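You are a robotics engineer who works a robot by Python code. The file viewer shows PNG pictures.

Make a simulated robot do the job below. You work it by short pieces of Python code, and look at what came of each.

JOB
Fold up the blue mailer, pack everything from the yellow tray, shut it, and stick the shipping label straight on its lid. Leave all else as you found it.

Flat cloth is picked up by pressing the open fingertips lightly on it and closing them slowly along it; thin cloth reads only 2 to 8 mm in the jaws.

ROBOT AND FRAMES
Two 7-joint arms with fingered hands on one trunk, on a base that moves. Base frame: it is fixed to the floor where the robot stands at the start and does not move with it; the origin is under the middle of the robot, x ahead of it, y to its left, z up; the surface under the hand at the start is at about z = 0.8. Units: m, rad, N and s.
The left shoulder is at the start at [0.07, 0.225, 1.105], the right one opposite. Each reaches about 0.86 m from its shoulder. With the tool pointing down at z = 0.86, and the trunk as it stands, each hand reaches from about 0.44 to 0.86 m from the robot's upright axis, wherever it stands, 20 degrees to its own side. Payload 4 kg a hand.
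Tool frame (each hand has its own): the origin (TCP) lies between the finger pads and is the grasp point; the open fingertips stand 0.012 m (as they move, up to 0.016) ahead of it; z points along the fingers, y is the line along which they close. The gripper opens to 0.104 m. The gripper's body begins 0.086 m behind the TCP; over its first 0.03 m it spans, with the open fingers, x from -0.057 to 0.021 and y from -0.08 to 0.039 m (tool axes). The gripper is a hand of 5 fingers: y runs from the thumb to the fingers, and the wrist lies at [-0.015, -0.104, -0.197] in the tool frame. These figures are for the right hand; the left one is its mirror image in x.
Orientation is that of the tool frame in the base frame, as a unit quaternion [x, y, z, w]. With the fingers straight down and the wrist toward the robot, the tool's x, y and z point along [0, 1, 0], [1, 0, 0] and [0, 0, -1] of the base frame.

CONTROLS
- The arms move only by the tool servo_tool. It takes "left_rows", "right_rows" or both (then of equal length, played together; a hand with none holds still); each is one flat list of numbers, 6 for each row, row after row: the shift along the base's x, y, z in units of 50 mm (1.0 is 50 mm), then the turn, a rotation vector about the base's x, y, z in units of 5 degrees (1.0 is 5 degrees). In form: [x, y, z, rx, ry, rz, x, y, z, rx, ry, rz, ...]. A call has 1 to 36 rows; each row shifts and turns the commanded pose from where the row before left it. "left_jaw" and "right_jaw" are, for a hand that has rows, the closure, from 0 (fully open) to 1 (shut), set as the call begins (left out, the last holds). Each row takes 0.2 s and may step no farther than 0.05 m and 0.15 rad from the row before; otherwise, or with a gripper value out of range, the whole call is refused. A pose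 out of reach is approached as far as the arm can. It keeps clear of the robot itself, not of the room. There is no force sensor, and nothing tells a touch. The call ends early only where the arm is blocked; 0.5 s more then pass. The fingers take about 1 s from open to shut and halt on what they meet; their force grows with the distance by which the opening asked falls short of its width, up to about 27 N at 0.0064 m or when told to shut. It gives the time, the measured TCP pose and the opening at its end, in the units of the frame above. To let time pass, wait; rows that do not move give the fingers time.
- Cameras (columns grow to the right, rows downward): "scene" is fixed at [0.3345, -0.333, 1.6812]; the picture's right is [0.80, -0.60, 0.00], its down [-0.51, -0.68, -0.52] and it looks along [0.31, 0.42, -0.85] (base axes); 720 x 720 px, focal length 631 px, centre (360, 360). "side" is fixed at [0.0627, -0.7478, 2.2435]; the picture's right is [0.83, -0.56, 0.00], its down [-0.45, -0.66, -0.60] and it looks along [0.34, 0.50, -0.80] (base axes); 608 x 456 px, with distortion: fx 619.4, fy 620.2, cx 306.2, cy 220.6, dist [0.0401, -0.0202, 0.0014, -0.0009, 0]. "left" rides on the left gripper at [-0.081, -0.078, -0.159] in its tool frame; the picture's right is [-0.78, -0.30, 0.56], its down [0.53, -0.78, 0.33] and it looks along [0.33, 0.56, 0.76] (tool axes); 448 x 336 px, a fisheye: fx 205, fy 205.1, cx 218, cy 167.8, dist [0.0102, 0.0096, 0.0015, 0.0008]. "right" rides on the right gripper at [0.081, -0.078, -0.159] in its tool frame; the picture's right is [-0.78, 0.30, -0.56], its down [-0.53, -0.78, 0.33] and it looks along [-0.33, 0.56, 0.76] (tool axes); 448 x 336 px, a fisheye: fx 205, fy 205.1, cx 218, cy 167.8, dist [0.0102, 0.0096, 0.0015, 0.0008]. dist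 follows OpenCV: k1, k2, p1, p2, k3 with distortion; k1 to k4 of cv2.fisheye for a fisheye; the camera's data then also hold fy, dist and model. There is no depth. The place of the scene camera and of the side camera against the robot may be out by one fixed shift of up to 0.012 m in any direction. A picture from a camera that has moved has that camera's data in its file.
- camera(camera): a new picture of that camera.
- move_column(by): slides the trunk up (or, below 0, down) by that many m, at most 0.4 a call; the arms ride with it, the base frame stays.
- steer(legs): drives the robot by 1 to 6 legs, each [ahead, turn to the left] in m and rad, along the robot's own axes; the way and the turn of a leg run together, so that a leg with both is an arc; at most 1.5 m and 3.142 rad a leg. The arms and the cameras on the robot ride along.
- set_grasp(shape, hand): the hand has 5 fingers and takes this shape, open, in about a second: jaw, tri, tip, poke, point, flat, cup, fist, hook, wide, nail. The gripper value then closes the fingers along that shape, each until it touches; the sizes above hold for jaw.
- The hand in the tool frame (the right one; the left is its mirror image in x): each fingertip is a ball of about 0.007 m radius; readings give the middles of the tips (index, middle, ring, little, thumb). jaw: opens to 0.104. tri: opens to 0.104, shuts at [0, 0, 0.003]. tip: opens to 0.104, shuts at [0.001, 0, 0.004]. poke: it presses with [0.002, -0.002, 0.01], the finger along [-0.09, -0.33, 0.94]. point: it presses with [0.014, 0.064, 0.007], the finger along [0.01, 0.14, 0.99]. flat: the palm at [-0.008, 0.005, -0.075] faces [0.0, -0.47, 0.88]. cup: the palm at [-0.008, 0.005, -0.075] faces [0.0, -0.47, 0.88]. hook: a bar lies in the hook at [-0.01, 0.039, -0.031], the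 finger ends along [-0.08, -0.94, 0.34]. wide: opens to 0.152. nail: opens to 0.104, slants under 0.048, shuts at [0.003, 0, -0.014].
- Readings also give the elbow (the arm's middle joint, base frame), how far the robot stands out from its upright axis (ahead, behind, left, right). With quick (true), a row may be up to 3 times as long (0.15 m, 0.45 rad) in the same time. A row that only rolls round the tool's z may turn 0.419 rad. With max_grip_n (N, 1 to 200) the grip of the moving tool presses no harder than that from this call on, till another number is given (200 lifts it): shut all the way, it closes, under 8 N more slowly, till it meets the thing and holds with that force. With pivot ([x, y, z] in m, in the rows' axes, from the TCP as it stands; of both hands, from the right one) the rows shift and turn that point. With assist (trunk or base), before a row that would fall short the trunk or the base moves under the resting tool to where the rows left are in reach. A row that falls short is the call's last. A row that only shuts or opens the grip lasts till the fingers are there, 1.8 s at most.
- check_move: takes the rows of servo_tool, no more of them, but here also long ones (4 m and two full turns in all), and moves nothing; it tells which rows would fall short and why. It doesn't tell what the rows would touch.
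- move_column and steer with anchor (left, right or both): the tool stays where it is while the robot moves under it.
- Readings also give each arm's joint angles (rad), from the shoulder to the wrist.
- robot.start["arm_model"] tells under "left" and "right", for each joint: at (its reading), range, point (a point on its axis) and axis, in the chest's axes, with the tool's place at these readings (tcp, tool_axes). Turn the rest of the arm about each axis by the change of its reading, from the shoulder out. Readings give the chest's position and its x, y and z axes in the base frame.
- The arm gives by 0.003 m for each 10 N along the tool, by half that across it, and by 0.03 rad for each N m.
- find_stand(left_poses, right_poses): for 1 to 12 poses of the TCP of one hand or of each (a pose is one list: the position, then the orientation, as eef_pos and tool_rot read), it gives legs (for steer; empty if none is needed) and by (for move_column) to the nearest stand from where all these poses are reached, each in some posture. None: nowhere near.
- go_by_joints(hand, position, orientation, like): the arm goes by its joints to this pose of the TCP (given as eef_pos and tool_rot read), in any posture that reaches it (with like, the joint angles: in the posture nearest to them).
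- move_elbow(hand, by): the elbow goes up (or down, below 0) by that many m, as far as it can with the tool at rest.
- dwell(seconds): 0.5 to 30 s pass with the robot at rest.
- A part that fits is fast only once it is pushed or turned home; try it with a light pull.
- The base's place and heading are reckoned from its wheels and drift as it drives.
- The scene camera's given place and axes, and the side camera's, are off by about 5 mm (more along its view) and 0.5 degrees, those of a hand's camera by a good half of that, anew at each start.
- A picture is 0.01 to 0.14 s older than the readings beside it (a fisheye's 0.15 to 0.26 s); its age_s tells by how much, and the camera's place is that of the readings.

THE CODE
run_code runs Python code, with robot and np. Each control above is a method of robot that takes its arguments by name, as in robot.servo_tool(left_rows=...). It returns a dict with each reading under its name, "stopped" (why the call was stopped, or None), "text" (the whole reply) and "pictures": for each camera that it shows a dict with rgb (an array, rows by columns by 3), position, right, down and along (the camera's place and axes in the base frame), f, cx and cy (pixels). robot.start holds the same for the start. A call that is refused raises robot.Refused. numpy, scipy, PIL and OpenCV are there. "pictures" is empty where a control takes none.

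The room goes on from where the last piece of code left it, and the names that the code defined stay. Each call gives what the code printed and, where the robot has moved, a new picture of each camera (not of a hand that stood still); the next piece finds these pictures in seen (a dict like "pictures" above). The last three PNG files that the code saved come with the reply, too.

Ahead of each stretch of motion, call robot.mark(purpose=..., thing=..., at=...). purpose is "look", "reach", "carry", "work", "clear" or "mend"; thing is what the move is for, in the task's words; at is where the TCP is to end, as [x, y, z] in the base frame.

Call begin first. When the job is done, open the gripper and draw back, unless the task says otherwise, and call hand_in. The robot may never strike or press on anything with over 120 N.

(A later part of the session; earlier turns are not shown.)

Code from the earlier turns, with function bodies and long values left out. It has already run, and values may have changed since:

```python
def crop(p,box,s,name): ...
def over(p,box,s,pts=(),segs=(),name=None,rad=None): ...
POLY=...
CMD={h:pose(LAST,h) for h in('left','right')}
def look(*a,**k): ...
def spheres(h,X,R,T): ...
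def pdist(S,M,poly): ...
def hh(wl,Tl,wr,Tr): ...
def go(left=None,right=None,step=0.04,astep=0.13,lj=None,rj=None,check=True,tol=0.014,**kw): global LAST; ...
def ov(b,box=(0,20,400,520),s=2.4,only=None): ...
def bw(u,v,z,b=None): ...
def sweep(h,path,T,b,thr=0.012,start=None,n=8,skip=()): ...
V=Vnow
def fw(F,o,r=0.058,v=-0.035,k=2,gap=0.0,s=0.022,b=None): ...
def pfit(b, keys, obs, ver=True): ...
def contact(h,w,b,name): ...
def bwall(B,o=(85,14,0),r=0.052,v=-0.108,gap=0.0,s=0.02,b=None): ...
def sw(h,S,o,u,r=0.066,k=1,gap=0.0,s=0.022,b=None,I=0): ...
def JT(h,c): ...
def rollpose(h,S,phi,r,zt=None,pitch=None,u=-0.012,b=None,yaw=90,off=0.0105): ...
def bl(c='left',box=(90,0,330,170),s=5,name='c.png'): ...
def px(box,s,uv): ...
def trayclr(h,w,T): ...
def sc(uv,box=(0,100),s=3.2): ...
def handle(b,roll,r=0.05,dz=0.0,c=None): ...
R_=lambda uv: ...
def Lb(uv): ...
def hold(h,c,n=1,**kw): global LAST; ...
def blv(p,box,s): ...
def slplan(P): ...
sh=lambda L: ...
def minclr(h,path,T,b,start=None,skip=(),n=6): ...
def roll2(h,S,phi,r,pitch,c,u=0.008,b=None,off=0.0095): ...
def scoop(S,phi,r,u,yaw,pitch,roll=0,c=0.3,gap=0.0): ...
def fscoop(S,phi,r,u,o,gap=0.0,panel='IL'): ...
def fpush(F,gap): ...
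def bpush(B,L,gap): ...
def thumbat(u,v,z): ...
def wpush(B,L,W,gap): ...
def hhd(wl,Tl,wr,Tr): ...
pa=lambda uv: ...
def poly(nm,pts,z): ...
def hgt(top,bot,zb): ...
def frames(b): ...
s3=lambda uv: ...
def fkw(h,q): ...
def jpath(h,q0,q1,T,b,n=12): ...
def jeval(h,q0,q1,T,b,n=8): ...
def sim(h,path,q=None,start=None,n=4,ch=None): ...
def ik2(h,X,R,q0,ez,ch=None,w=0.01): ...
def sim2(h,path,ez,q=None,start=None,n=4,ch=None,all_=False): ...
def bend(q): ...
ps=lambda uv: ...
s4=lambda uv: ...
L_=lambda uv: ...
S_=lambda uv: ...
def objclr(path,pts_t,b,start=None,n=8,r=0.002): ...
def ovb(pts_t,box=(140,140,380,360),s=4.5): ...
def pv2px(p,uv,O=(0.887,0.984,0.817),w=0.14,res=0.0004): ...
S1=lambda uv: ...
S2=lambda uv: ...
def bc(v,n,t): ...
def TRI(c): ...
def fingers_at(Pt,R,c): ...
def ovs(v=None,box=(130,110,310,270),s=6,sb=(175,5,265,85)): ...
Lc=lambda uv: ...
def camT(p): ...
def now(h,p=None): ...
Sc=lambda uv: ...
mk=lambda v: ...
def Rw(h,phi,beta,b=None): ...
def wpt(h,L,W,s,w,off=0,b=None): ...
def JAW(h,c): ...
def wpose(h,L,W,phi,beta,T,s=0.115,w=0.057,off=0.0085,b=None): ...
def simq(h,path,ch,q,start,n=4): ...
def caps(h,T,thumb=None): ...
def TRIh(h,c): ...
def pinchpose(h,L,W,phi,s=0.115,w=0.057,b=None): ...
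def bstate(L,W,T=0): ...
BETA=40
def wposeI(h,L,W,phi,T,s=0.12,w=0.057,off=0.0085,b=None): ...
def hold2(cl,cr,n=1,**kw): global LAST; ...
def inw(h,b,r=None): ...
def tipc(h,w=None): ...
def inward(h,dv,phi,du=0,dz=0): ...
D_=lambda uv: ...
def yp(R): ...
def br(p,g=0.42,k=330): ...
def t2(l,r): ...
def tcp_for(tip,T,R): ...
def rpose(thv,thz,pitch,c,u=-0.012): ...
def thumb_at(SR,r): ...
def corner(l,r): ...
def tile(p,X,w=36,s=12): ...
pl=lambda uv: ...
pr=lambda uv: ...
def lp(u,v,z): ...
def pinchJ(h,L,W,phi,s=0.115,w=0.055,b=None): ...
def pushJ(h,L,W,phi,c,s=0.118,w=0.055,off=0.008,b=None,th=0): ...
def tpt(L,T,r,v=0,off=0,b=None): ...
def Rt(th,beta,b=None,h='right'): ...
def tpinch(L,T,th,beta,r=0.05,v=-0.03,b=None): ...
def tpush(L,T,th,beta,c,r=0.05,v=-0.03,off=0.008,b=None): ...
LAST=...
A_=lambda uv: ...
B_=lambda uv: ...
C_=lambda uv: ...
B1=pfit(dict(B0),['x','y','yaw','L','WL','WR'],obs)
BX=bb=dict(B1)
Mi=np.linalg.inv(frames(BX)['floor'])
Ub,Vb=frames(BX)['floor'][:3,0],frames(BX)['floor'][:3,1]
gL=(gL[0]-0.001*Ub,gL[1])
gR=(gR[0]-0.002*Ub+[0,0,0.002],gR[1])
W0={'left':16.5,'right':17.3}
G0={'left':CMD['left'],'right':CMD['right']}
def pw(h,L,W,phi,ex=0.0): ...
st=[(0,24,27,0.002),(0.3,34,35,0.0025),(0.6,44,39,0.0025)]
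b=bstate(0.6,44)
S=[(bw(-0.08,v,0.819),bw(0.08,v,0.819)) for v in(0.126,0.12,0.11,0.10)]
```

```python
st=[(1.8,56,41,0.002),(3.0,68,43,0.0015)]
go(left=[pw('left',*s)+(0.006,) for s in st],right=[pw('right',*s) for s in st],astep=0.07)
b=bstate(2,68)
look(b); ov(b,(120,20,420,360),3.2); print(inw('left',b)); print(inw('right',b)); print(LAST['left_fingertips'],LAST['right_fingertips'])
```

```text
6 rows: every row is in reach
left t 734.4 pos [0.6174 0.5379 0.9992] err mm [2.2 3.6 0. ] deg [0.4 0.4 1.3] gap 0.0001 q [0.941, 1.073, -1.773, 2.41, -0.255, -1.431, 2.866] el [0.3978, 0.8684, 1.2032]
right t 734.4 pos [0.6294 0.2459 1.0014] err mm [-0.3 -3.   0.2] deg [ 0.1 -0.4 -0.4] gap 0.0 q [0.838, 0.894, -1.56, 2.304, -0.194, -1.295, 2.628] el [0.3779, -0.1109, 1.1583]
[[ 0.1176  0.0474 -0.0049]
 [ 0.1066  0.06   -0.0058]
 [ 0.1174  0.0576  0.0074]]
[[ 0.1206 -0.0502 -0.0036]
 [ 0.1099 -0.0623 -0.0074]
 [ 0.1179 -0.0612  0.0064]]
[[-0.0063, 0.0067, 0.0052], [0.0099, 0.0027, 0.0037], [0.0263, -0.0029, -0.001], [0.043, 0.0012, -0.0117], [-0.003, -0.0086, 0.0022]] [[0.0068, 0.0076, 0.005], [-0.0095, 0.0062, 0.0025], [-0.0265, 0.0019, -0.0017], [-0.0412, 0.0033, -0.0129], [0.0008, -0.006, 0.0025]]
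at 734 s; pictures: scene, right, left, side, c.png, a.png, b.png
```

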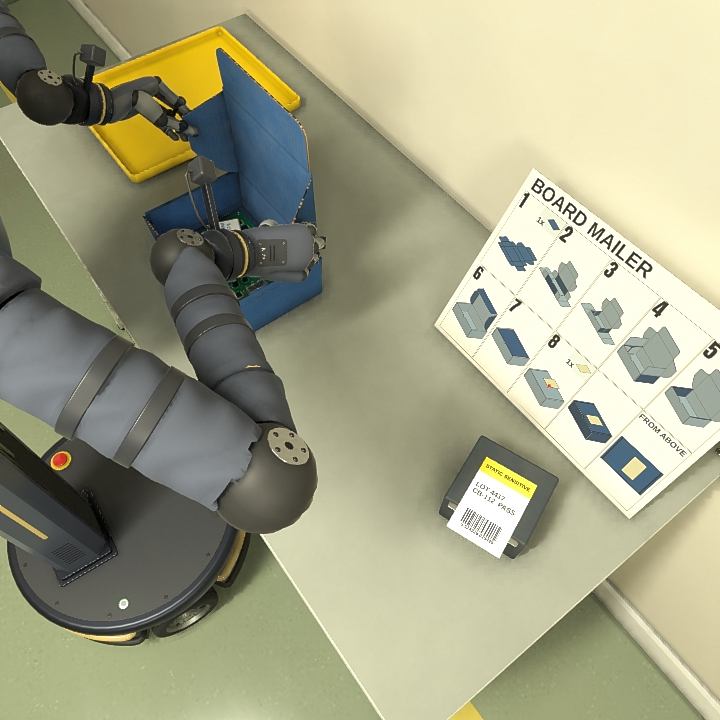

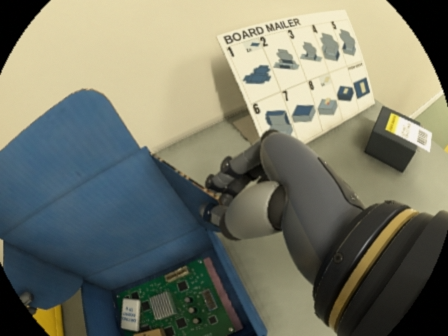

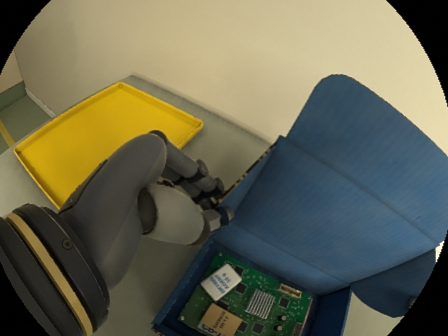

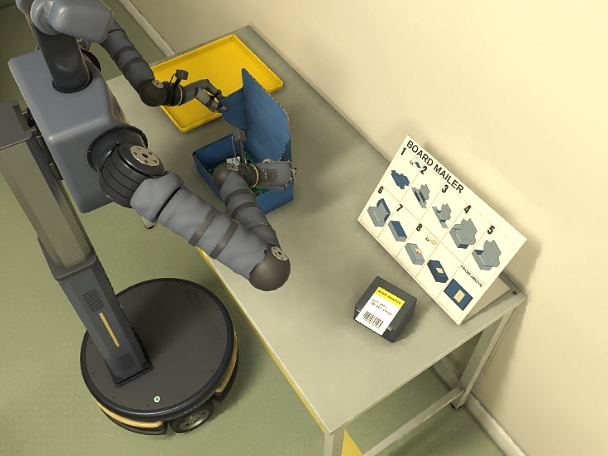

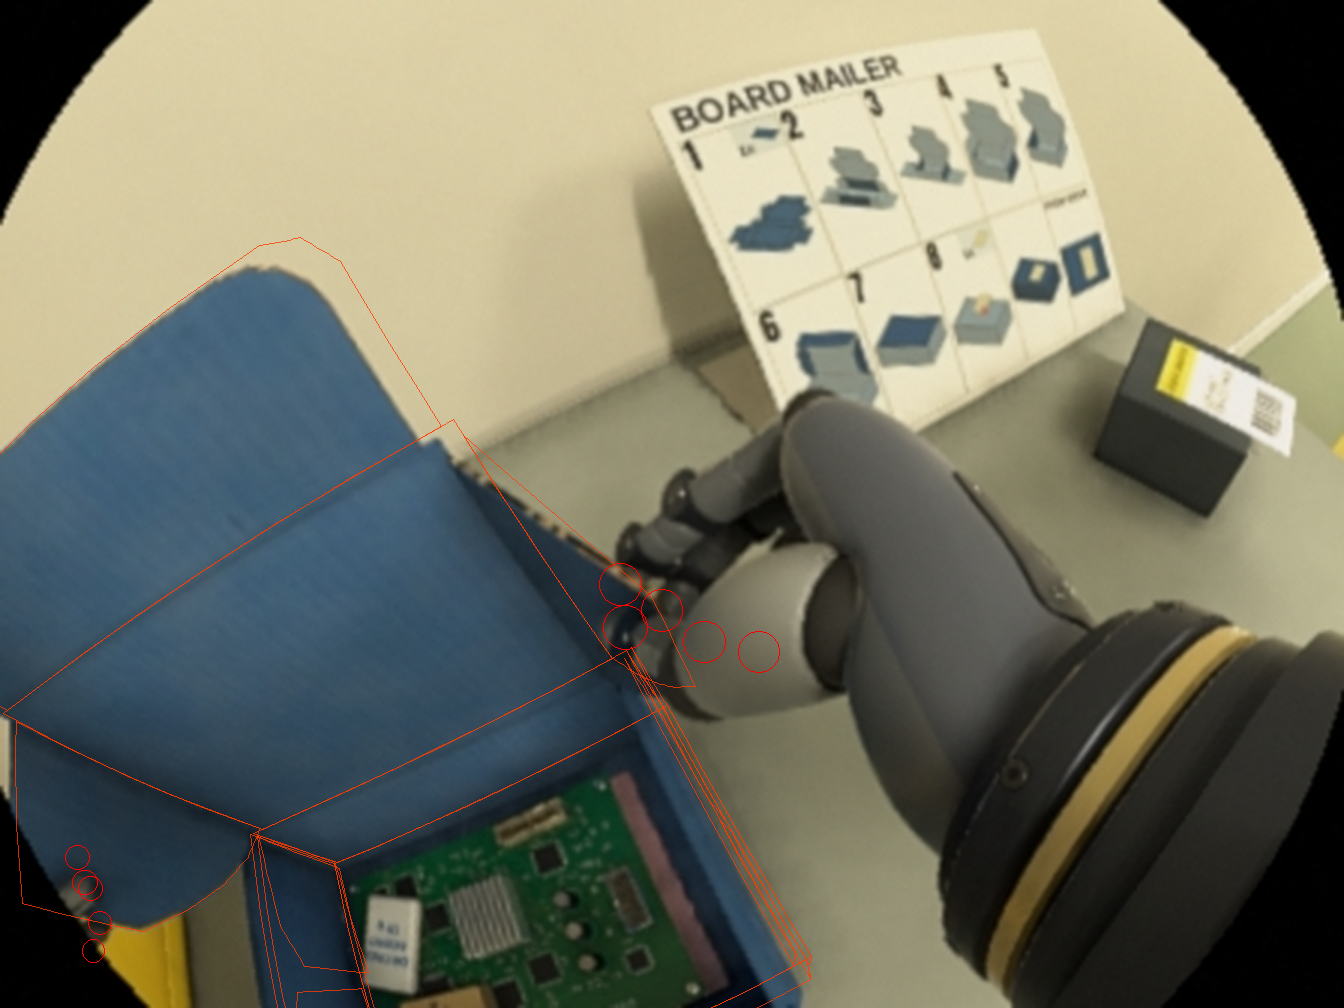

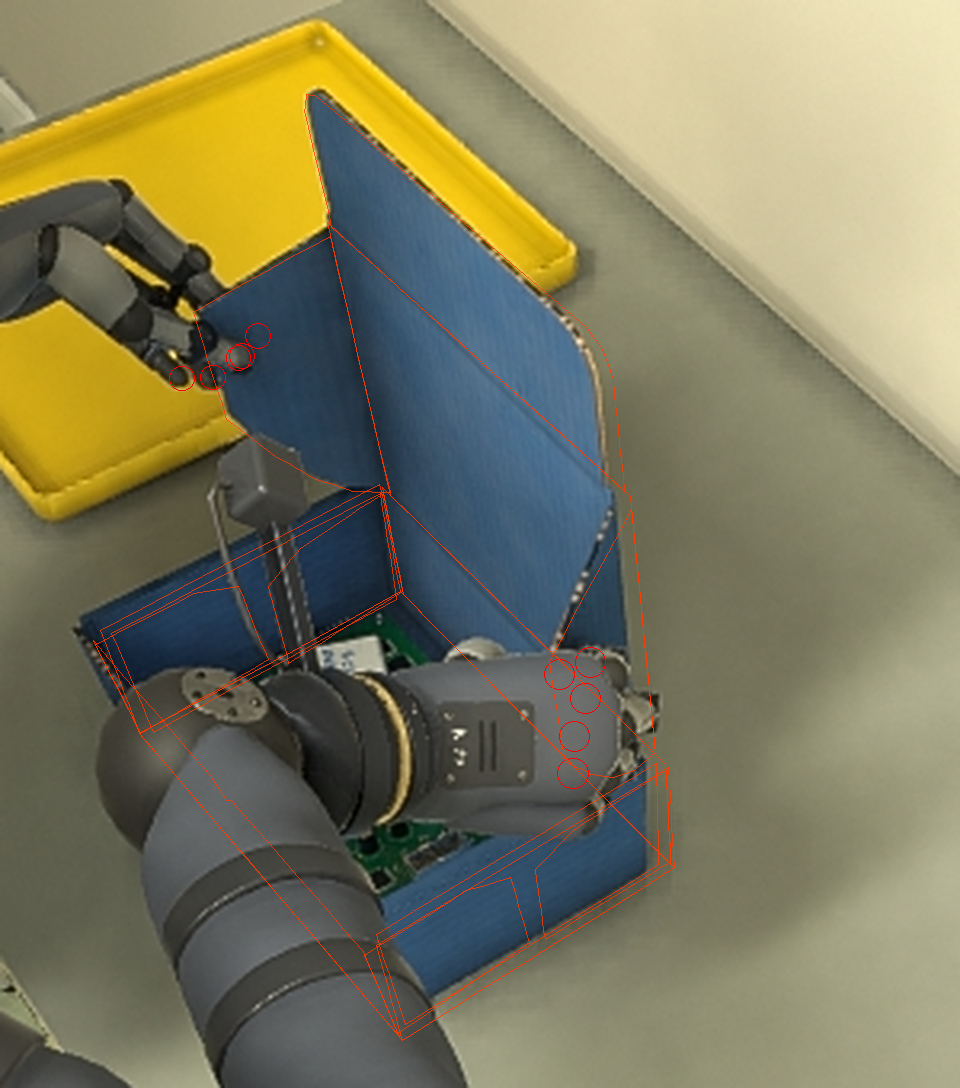

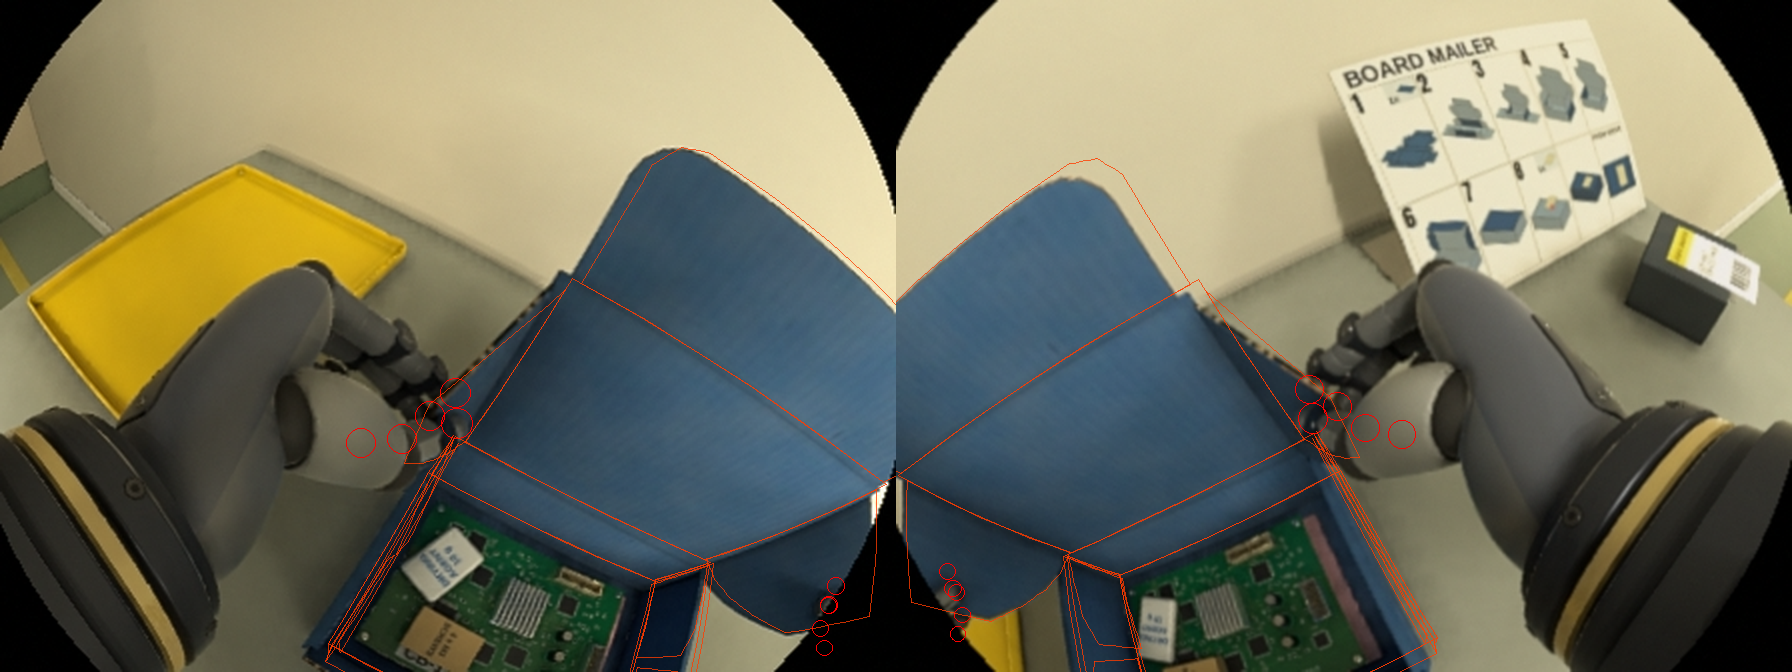

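```python
look(b)
crop(V['left'],(140,60,448,336),4,'a.png'); crop(V['right'],(0,60,308,336),4,'b.png'); crop(V['scene'],(130,30,400,350),3.8,'c.png')
```

```text
at 734 s; pictures: a.png, b.png, c.png
```

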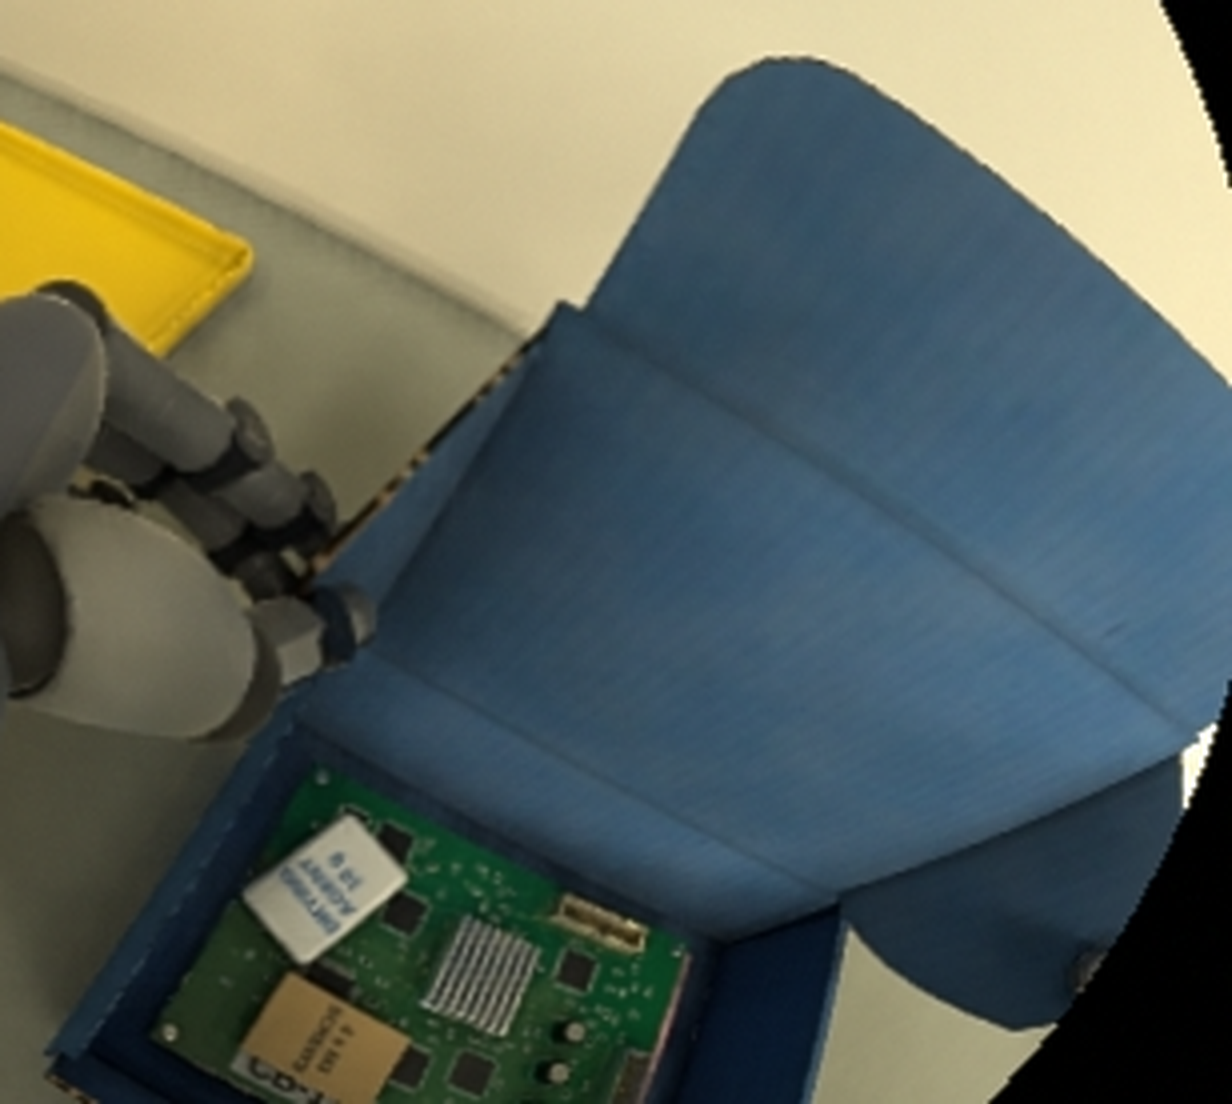

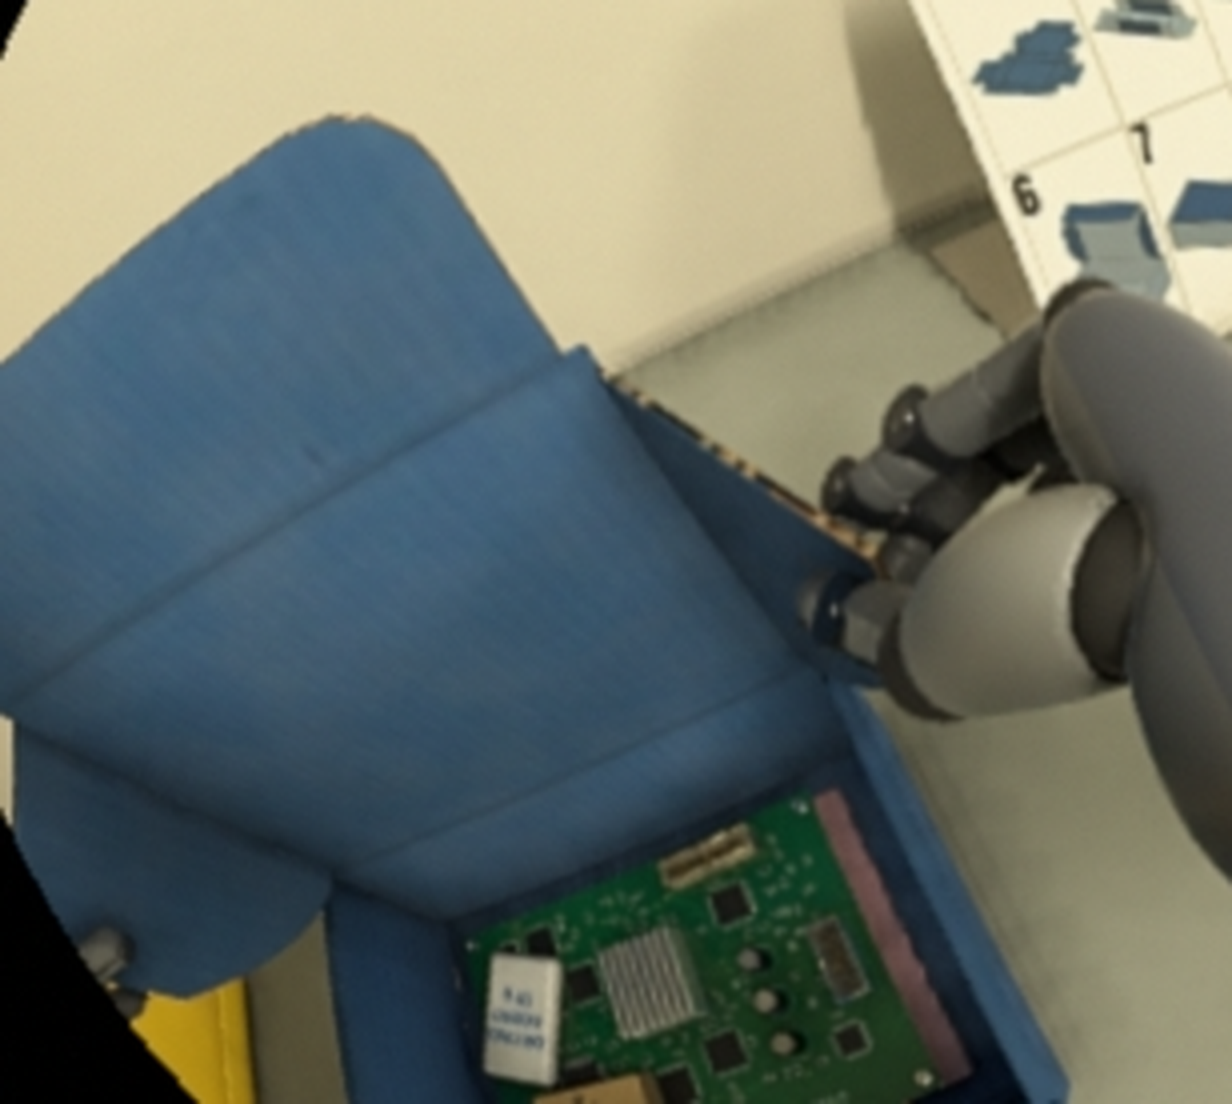

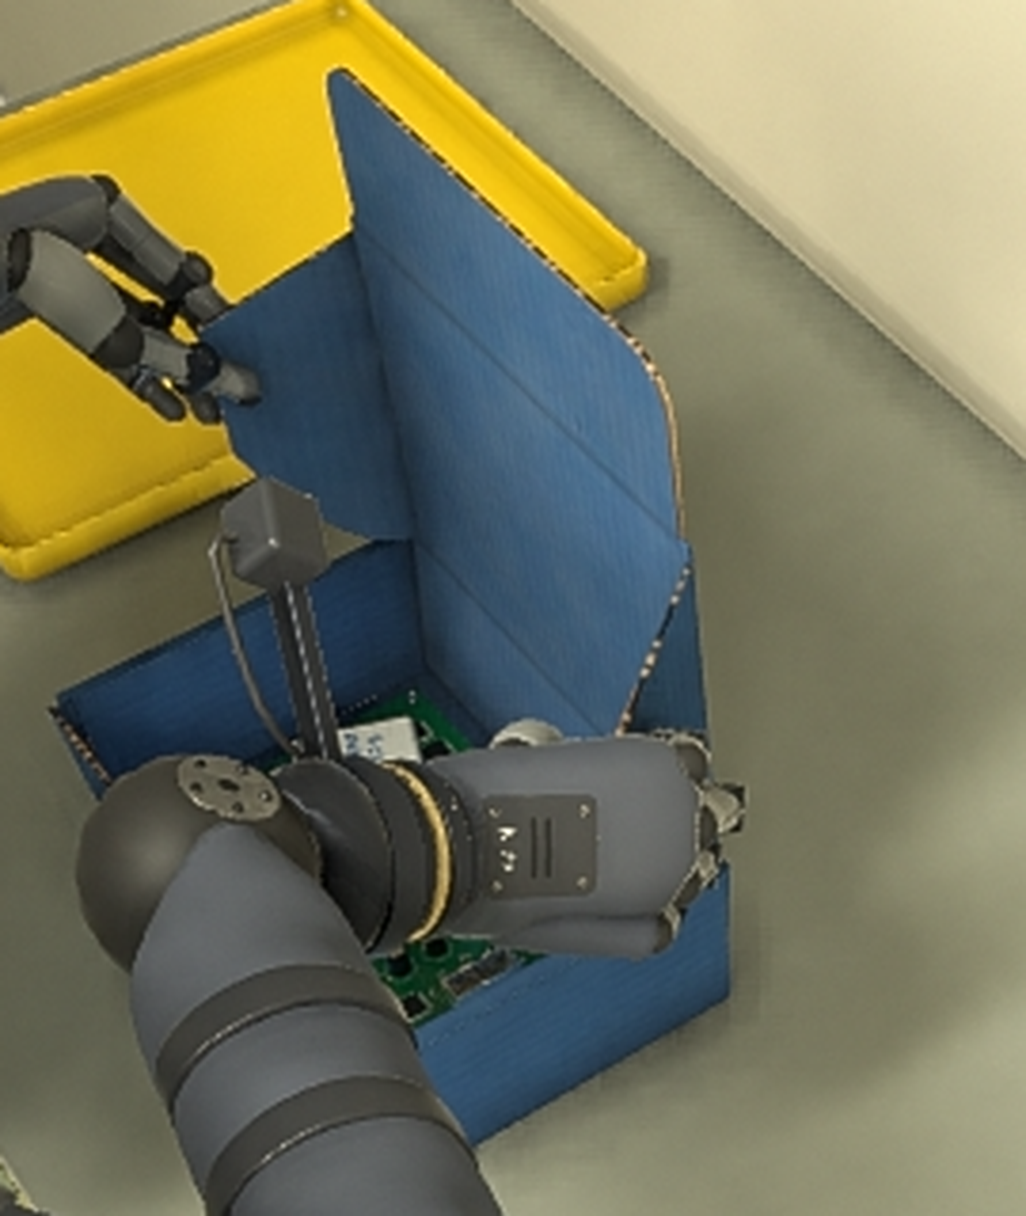

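```python
A_=lambda uv:px((140,60,448,336),4,uv); B_=lambda uv:px((0,60,308,336),4,uv); C_=lambda uv:px((130,30,400,350),3.8,uv)
obs=[('left','L',(0.1764,0.123),A_((560,300))),('left','L',(0.1764,-0.123),A_((1200,742))),('left','WR',(0.075,-0.075),A_((1018,1028))),('left','B',(0.0833,-0.1315),A_((842,900))),('left','F',(-0.082,0.1315),A_((48,1072))),
('right','L',(0.1764,-0.123),B_((583,345))),('right','WL',(0.075,0.075),B_((186,996))),('right','B',(0.0833,0.1315),B_((328,875))),
('scene','WL',(0.143,0.075),C_((198,326))),('scene','WL',(0.075,0.075),C_((233,452))),('scene','L',(0.1764,-0.123),C_((689,545))),('scene','L',(0.1764,0.123),C_((352,224))),('scene','F',(-0.082,0.1315),C_((50,710))),('scene','floor',(0.0896,-0.1345),C_((729,996)))]
B2=pfit(dict(b),['x','y','yaw','L','WL','WR'],obs)
B2t=pfit(dict(b),['x','y','yaw','L','WL','WR','z','rx','ry'],obs)
print(inw('left',B2)); print(inw('right',B2)); ov(B2,(120,20,420,360),3.2)
```

```text
{'x': 0.5844, 'y': 0.3995, 'yaw': 0.9912, 'L': 0.0151, 'WL': 74.8396, 'WR': 56.0176} [ 0.7 -1.7  1.6 -1.5  1.1  1.5  1.8  0.9  0.7 -1.9 -0.1 -0.3 -0.1  2.3  0.4  0.8 -1.8 -0.1 -1.7  1.1  0.1  0.6 -0.4 -2.4  1.3 -0.7  1.3 -0. ]
{'x': 0.5834, 'y': 0.3997, 'yaw': 1.0875, 'L': 0.6456, 'WL': 73.0601, 'WR': 54.9869, 'z': 0.8003, 'rx': 0.0227, 'ry': 0.9116} [-0.2 -0.7 -0.  -1.7  0.5  0.7  0.9  0.8  0.7 -1.9  0.7  0.6 -0.1  2.   1.1  1.1 -1.5 -0.3 -1.6  0.9  0.9  1.3  0.3 -1.5  1.3 -1.1  0.9  0.8]
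[[ 0.1161  0.047  -0.0018]
 [ 0.1047  0.0591 -0.0039]
 [ 0.1154  0.0582  0.0095]]
[[ 0.119  -0.0478 -0.0043]
 [ 0.108  -0.0601 -0.0061]
 [ 0.1158 -0.0568  0.0074]]
at 734 s; pictures: a.png, b.png
```

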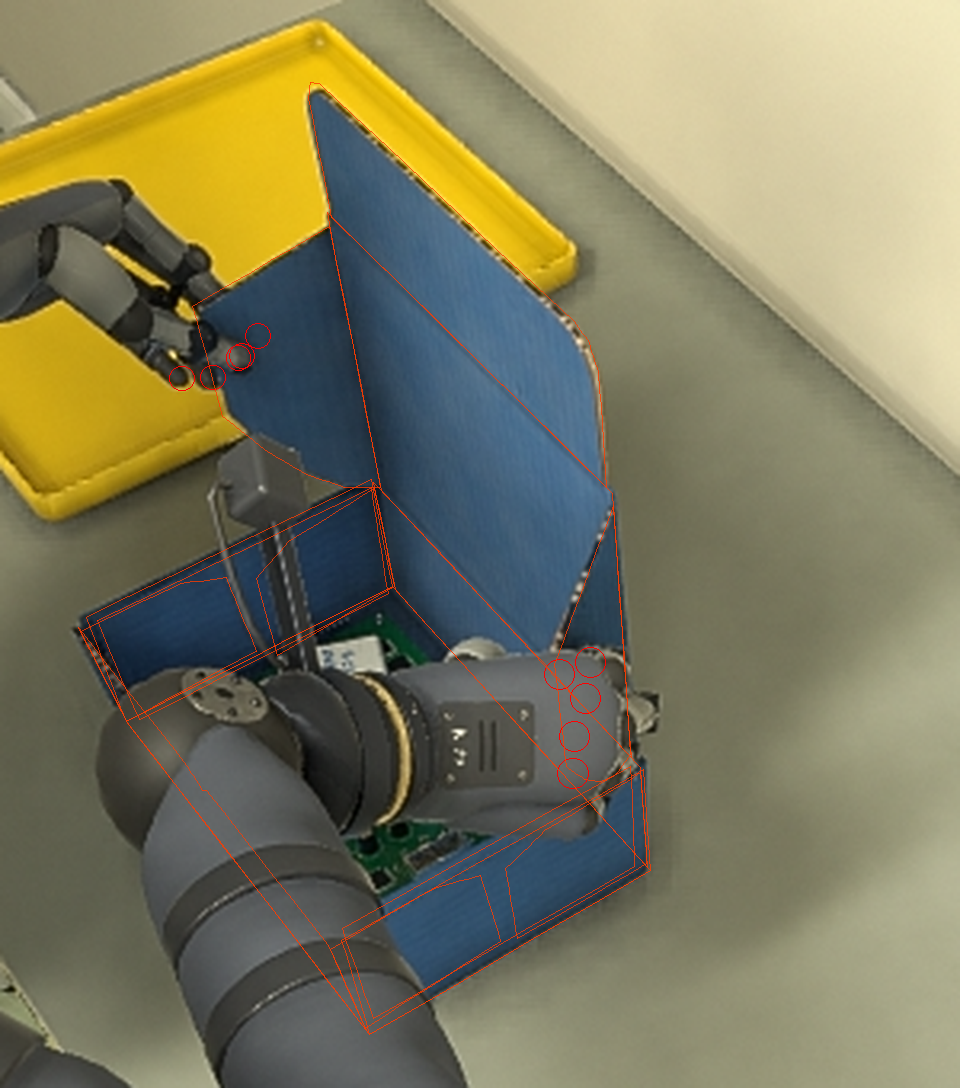

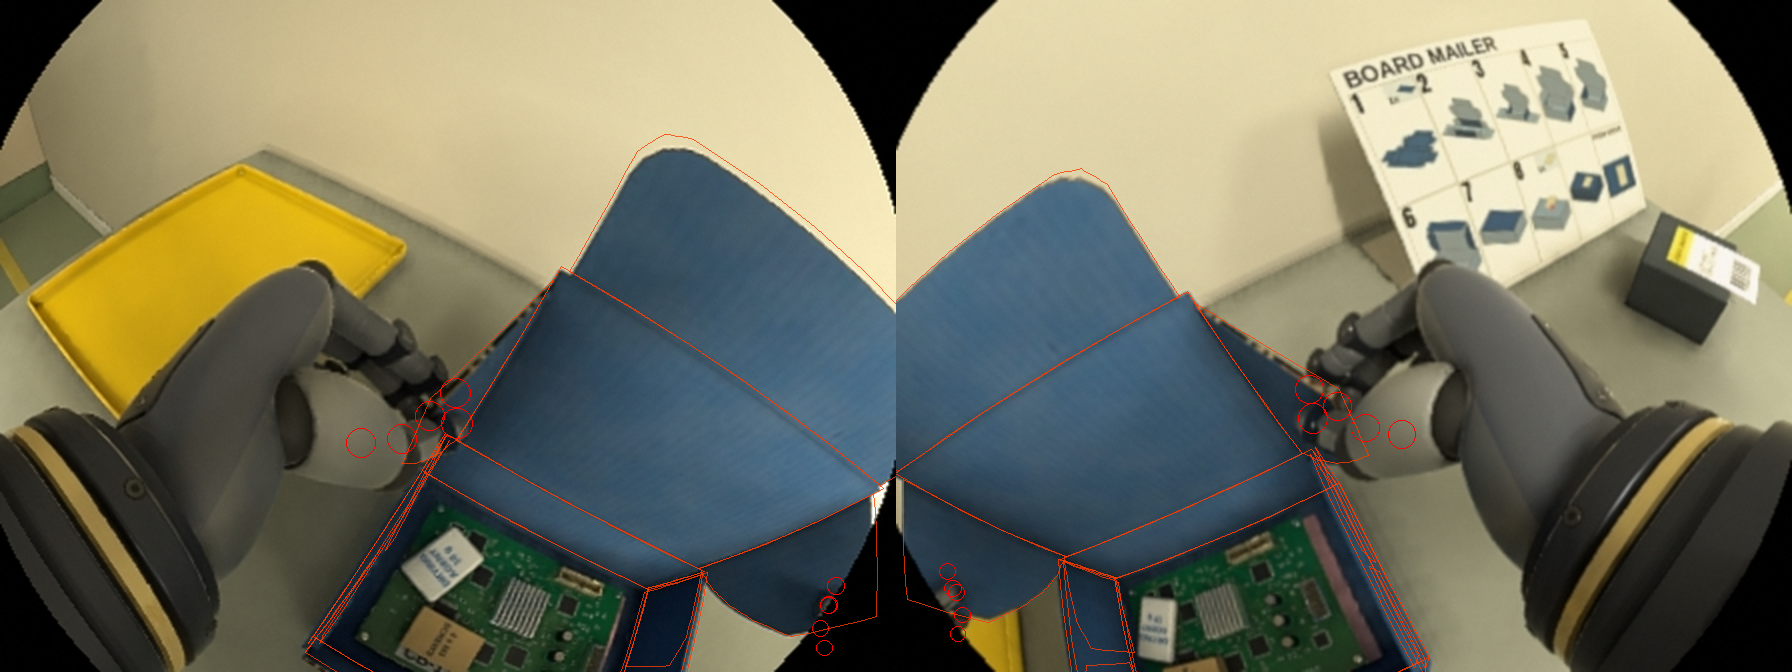

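```python
def setbox(B):
    global BX,bb,Mi,Ub,Vb
    BX=bb=dict(B); G=frames(BX)['floor']; Mi=np.linalg.inv(G); Ub,Vb=G[:3,0],G[:3,1]
setbox(dict(B2,WL=74,WR=56,L=0.3))
def bs2(L,WL,WR,T=0): return dict(BX,L=L,WL=WL,WR=WR,T=T)
A={'left':[pushJ('left',0.5,80,41,0.8,0.117,0.046,0.006),pushJ('left',0.8,86,35,0.8,0.117,0.045,0.007)],
   'right':[pushJ('right',0.5,68,42,0.8,0.118,0.047,0.006),pushJ('right',0.8,80,36,0.8,0.118,0.045,0.007)]}
Bp={'left':[pushJ('left',1.2,96,27,0.55,0.117,0.044,0.007),pushJ('left',1.5,104,18,0.55,0.117,0.042,0.007)],
   'right':[pushJ('right',1.2,94,27,0.55,0.118,0.044,0.007),pushJ('right',1.5,104,18,0.55,0.118,0.042,0.007)]}
for h in('left','right'):
    print(np.round(CMD[h][0],4))
    sweep(h,A[h],JAW(h,0.8),[BX,bs2(0.5,80,68),bs2(0.8,86,80)],0.012)
    sweep(h,Bp[h],JAW(h,0.55),[bs2(0.8,86,80),bs2(1.2,96,94),bs2(1.5,104,104)],0.012,start=A[h][-1])
    for w,T,b_ in[(A[h][0],0.8,bs2(0.5,80,68)),(A[h][1],0.8,bs2(0.8,86,80)),(Bp[h][0],0.55,bs2(1.2,96,94)),(Bp[h][1],0.55,bs2(1.5,104,104))]:
        S,N=spheres(h,np.array(w[0]),w[1],JAW(h,T)); k='WL' if h=='left' else 'WR'; d,q=pdist(S,frames(b_)[k],POLY[k])
        print({n:round(1e3*min(d[i] for i in range(len(N)) if N[i]==n)) for n in('f0','f1','f2','tht','th')})
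print(hh(Bp['left'][1],JAW('left',0.55),Bp['right'][1],JAW('right',0.55)),hh(A['left'][0],JAW('left',0.8),A['right'][0],JAW('right',0.8)))
```

```text
[0.6152 0.5343 0.9992]
l 0 [0.61  0.531 0.999] WL:f0 -2o@1.0
l 1 [0.609 0.529 0.999] WL:f0 -2o@0.1
l 0 [0.596 0.517 0.998] WL:f0 -1o@1.0
l 1 [0.597 0.516 0.998] WL:f0 -1o@1.0
{'f0': -2, 'f1': 5, 'f2': 14, 'tht': 11, 'th': 13}
{'f0': -1, 'f1': 7, 'f2': 18, 'tht': 4, 'th': 9}
{'f0': -1, 'f1': 9, 'f2': 22, 'tht': 22, 'th': 30}
{'f0': -1, 'f1': 10, 'f2': 23, 'tht': 22, 'th': 33}
[0.6297 0.2489 1.0012]
r 0 [0.618 0.261 1.   ] WR:f0 -2o@1.0
r 1 [0.615 0.267 1.   ] WR:f0 -2o@0.1
r 0 [0.6   0.281 0.999] WR:f0 -1o@1.0
r 1 [0.601 0.283 0.999] WR:f0 -1o@1.0
{'f0': -2, 'f1': 3, 'f2': 10, 'tht': 16, 'th': 18}
{'f0': -1, 'f1': 6, 'f2': 17, 'tht': 8, 'th': 10}
{'f0': -1, 'f1': 9, 'f2': 22, 'tht': 23, 'th': 30}
{'f0': -1, 'f1': 10, 'f2': 23, 'tht': 22, 'th': 33}
tht-tht 196 cam-cam 224
at 734 s; pictures: none, as the robot has not moved
```

```python
go(left=[A['left'][0]+(0.003,),A['left'][1]+(0.006,)],right=[A['right'][0]+(0.006,),A['right'][1]+(0.006,)],lj=0.8,rj=0.8,astep=0.07)
print(LAST['left_fingertips'],LAST['right_fingertips'])
if min(LAST['left_finger_gap'],LAST['right_finger_gap'])>0.012:
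    go(left=[w+(0.007,) for w in Bp['left']],right=[w+(0.007,) for w in Bp['right']],lj=0.55,rj=0.55,astep=0.08)
b=bs2(1,104,104)
look(b); ov(b,(120,20,420,360),3.2); print(inw('left',b)); print(inw('right',b)); print(LAST['left_fingertips'],LAST['right_fingertips'])
```

```text
5 rows: every row is in reach
left t 736.0 pos [0.6094 0.5297 0.998 ] err mm [ 0.6  1.  -0.8] deg [0.  0.2 0.2] gap 0.024 q [0.96, 1.173, -1.796, 2.405, -0.304, -1.164, 2.801] el [0.3787, 0.8872, 1.2225]
right t 736.0 pos [0.6149 0.2665 0.9994] err mm [ 0.2 -0.6 -0.4] deg [ 0. -0. -0.] gap 0.0236 q [0.827, 0.885, -1.576, 2.32, -0.206, -1.241, 2.585] el [0.3798, -0.1062, 1.1588]
[[-0.0068, 0.0219, 0.0033], [0.0108, 0.0181, 0.0038], [0.0275, 0.0182, 0.0004], [0.0434, 0.0203, -0.0125], [0.0001, -0.0186, 0.0032]] [[0.0052, 0.0214, 0.0042], [-0.0113, 0.0173, 0.0039], [-0.0267, 0.0166, 0.0003], [-0.0432, 0.0201, -0.0121], [0.0001, -0.018, 0.0028]]
5 rows: every row is in reach
left t 738.0 pos [0.5971 0.5168 0.9987] err mm [0.4 0.5 0.6] deg [0.2 0.3 0.2] gap 0.0471 q [1.007, 1.281, -1.812, 2.354, -0.326, -0.752, 2.686] el [0.3527, 0.8998, 1.2462]
right t 738.0 pos [0.601  0.2828 0.9977] err mm [ 0.3 -0.5 -1.4] deg [-0.1 -0.2  0. ] gap 0.0456 q [0.909, 0.991, -1.634, 2.288, -0.15, -0.845, 2.456] el [0.3675, -0.1273, 1.1851]
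[[ 0.1168  0.041  -0.0072]
 [ 0.1039  0.0423 -0.0182]
 [ 0.1139  0.1044 -0.0077]]
[[ 0.1157 -0.0425 -0.0071]
 [ 0.1029 -0.0433 -0.0183]
 [ 0.1125 -0.1049 -0.0079]]
[[-0.0062, 0.0318, 0.0042], [0.0108, 0.0315, 0.0042], [0.0278, 0.0308, 0.0003], [0.0424, 0.033, -0.0124], [0.0, -0.0314, 0.0028]] [[0.0059, 0.0305, 0.0044], [-0.0111, 0.0305, 0.0041], [-0.0266, 0.0315, 0.0004], [-0.0431, 0.0326, -0.0124], [-0.0002, -0.0317, 0.0028]]
at 738 s; pictures: scene, right, left, side, c.png, a.png, b.png
```

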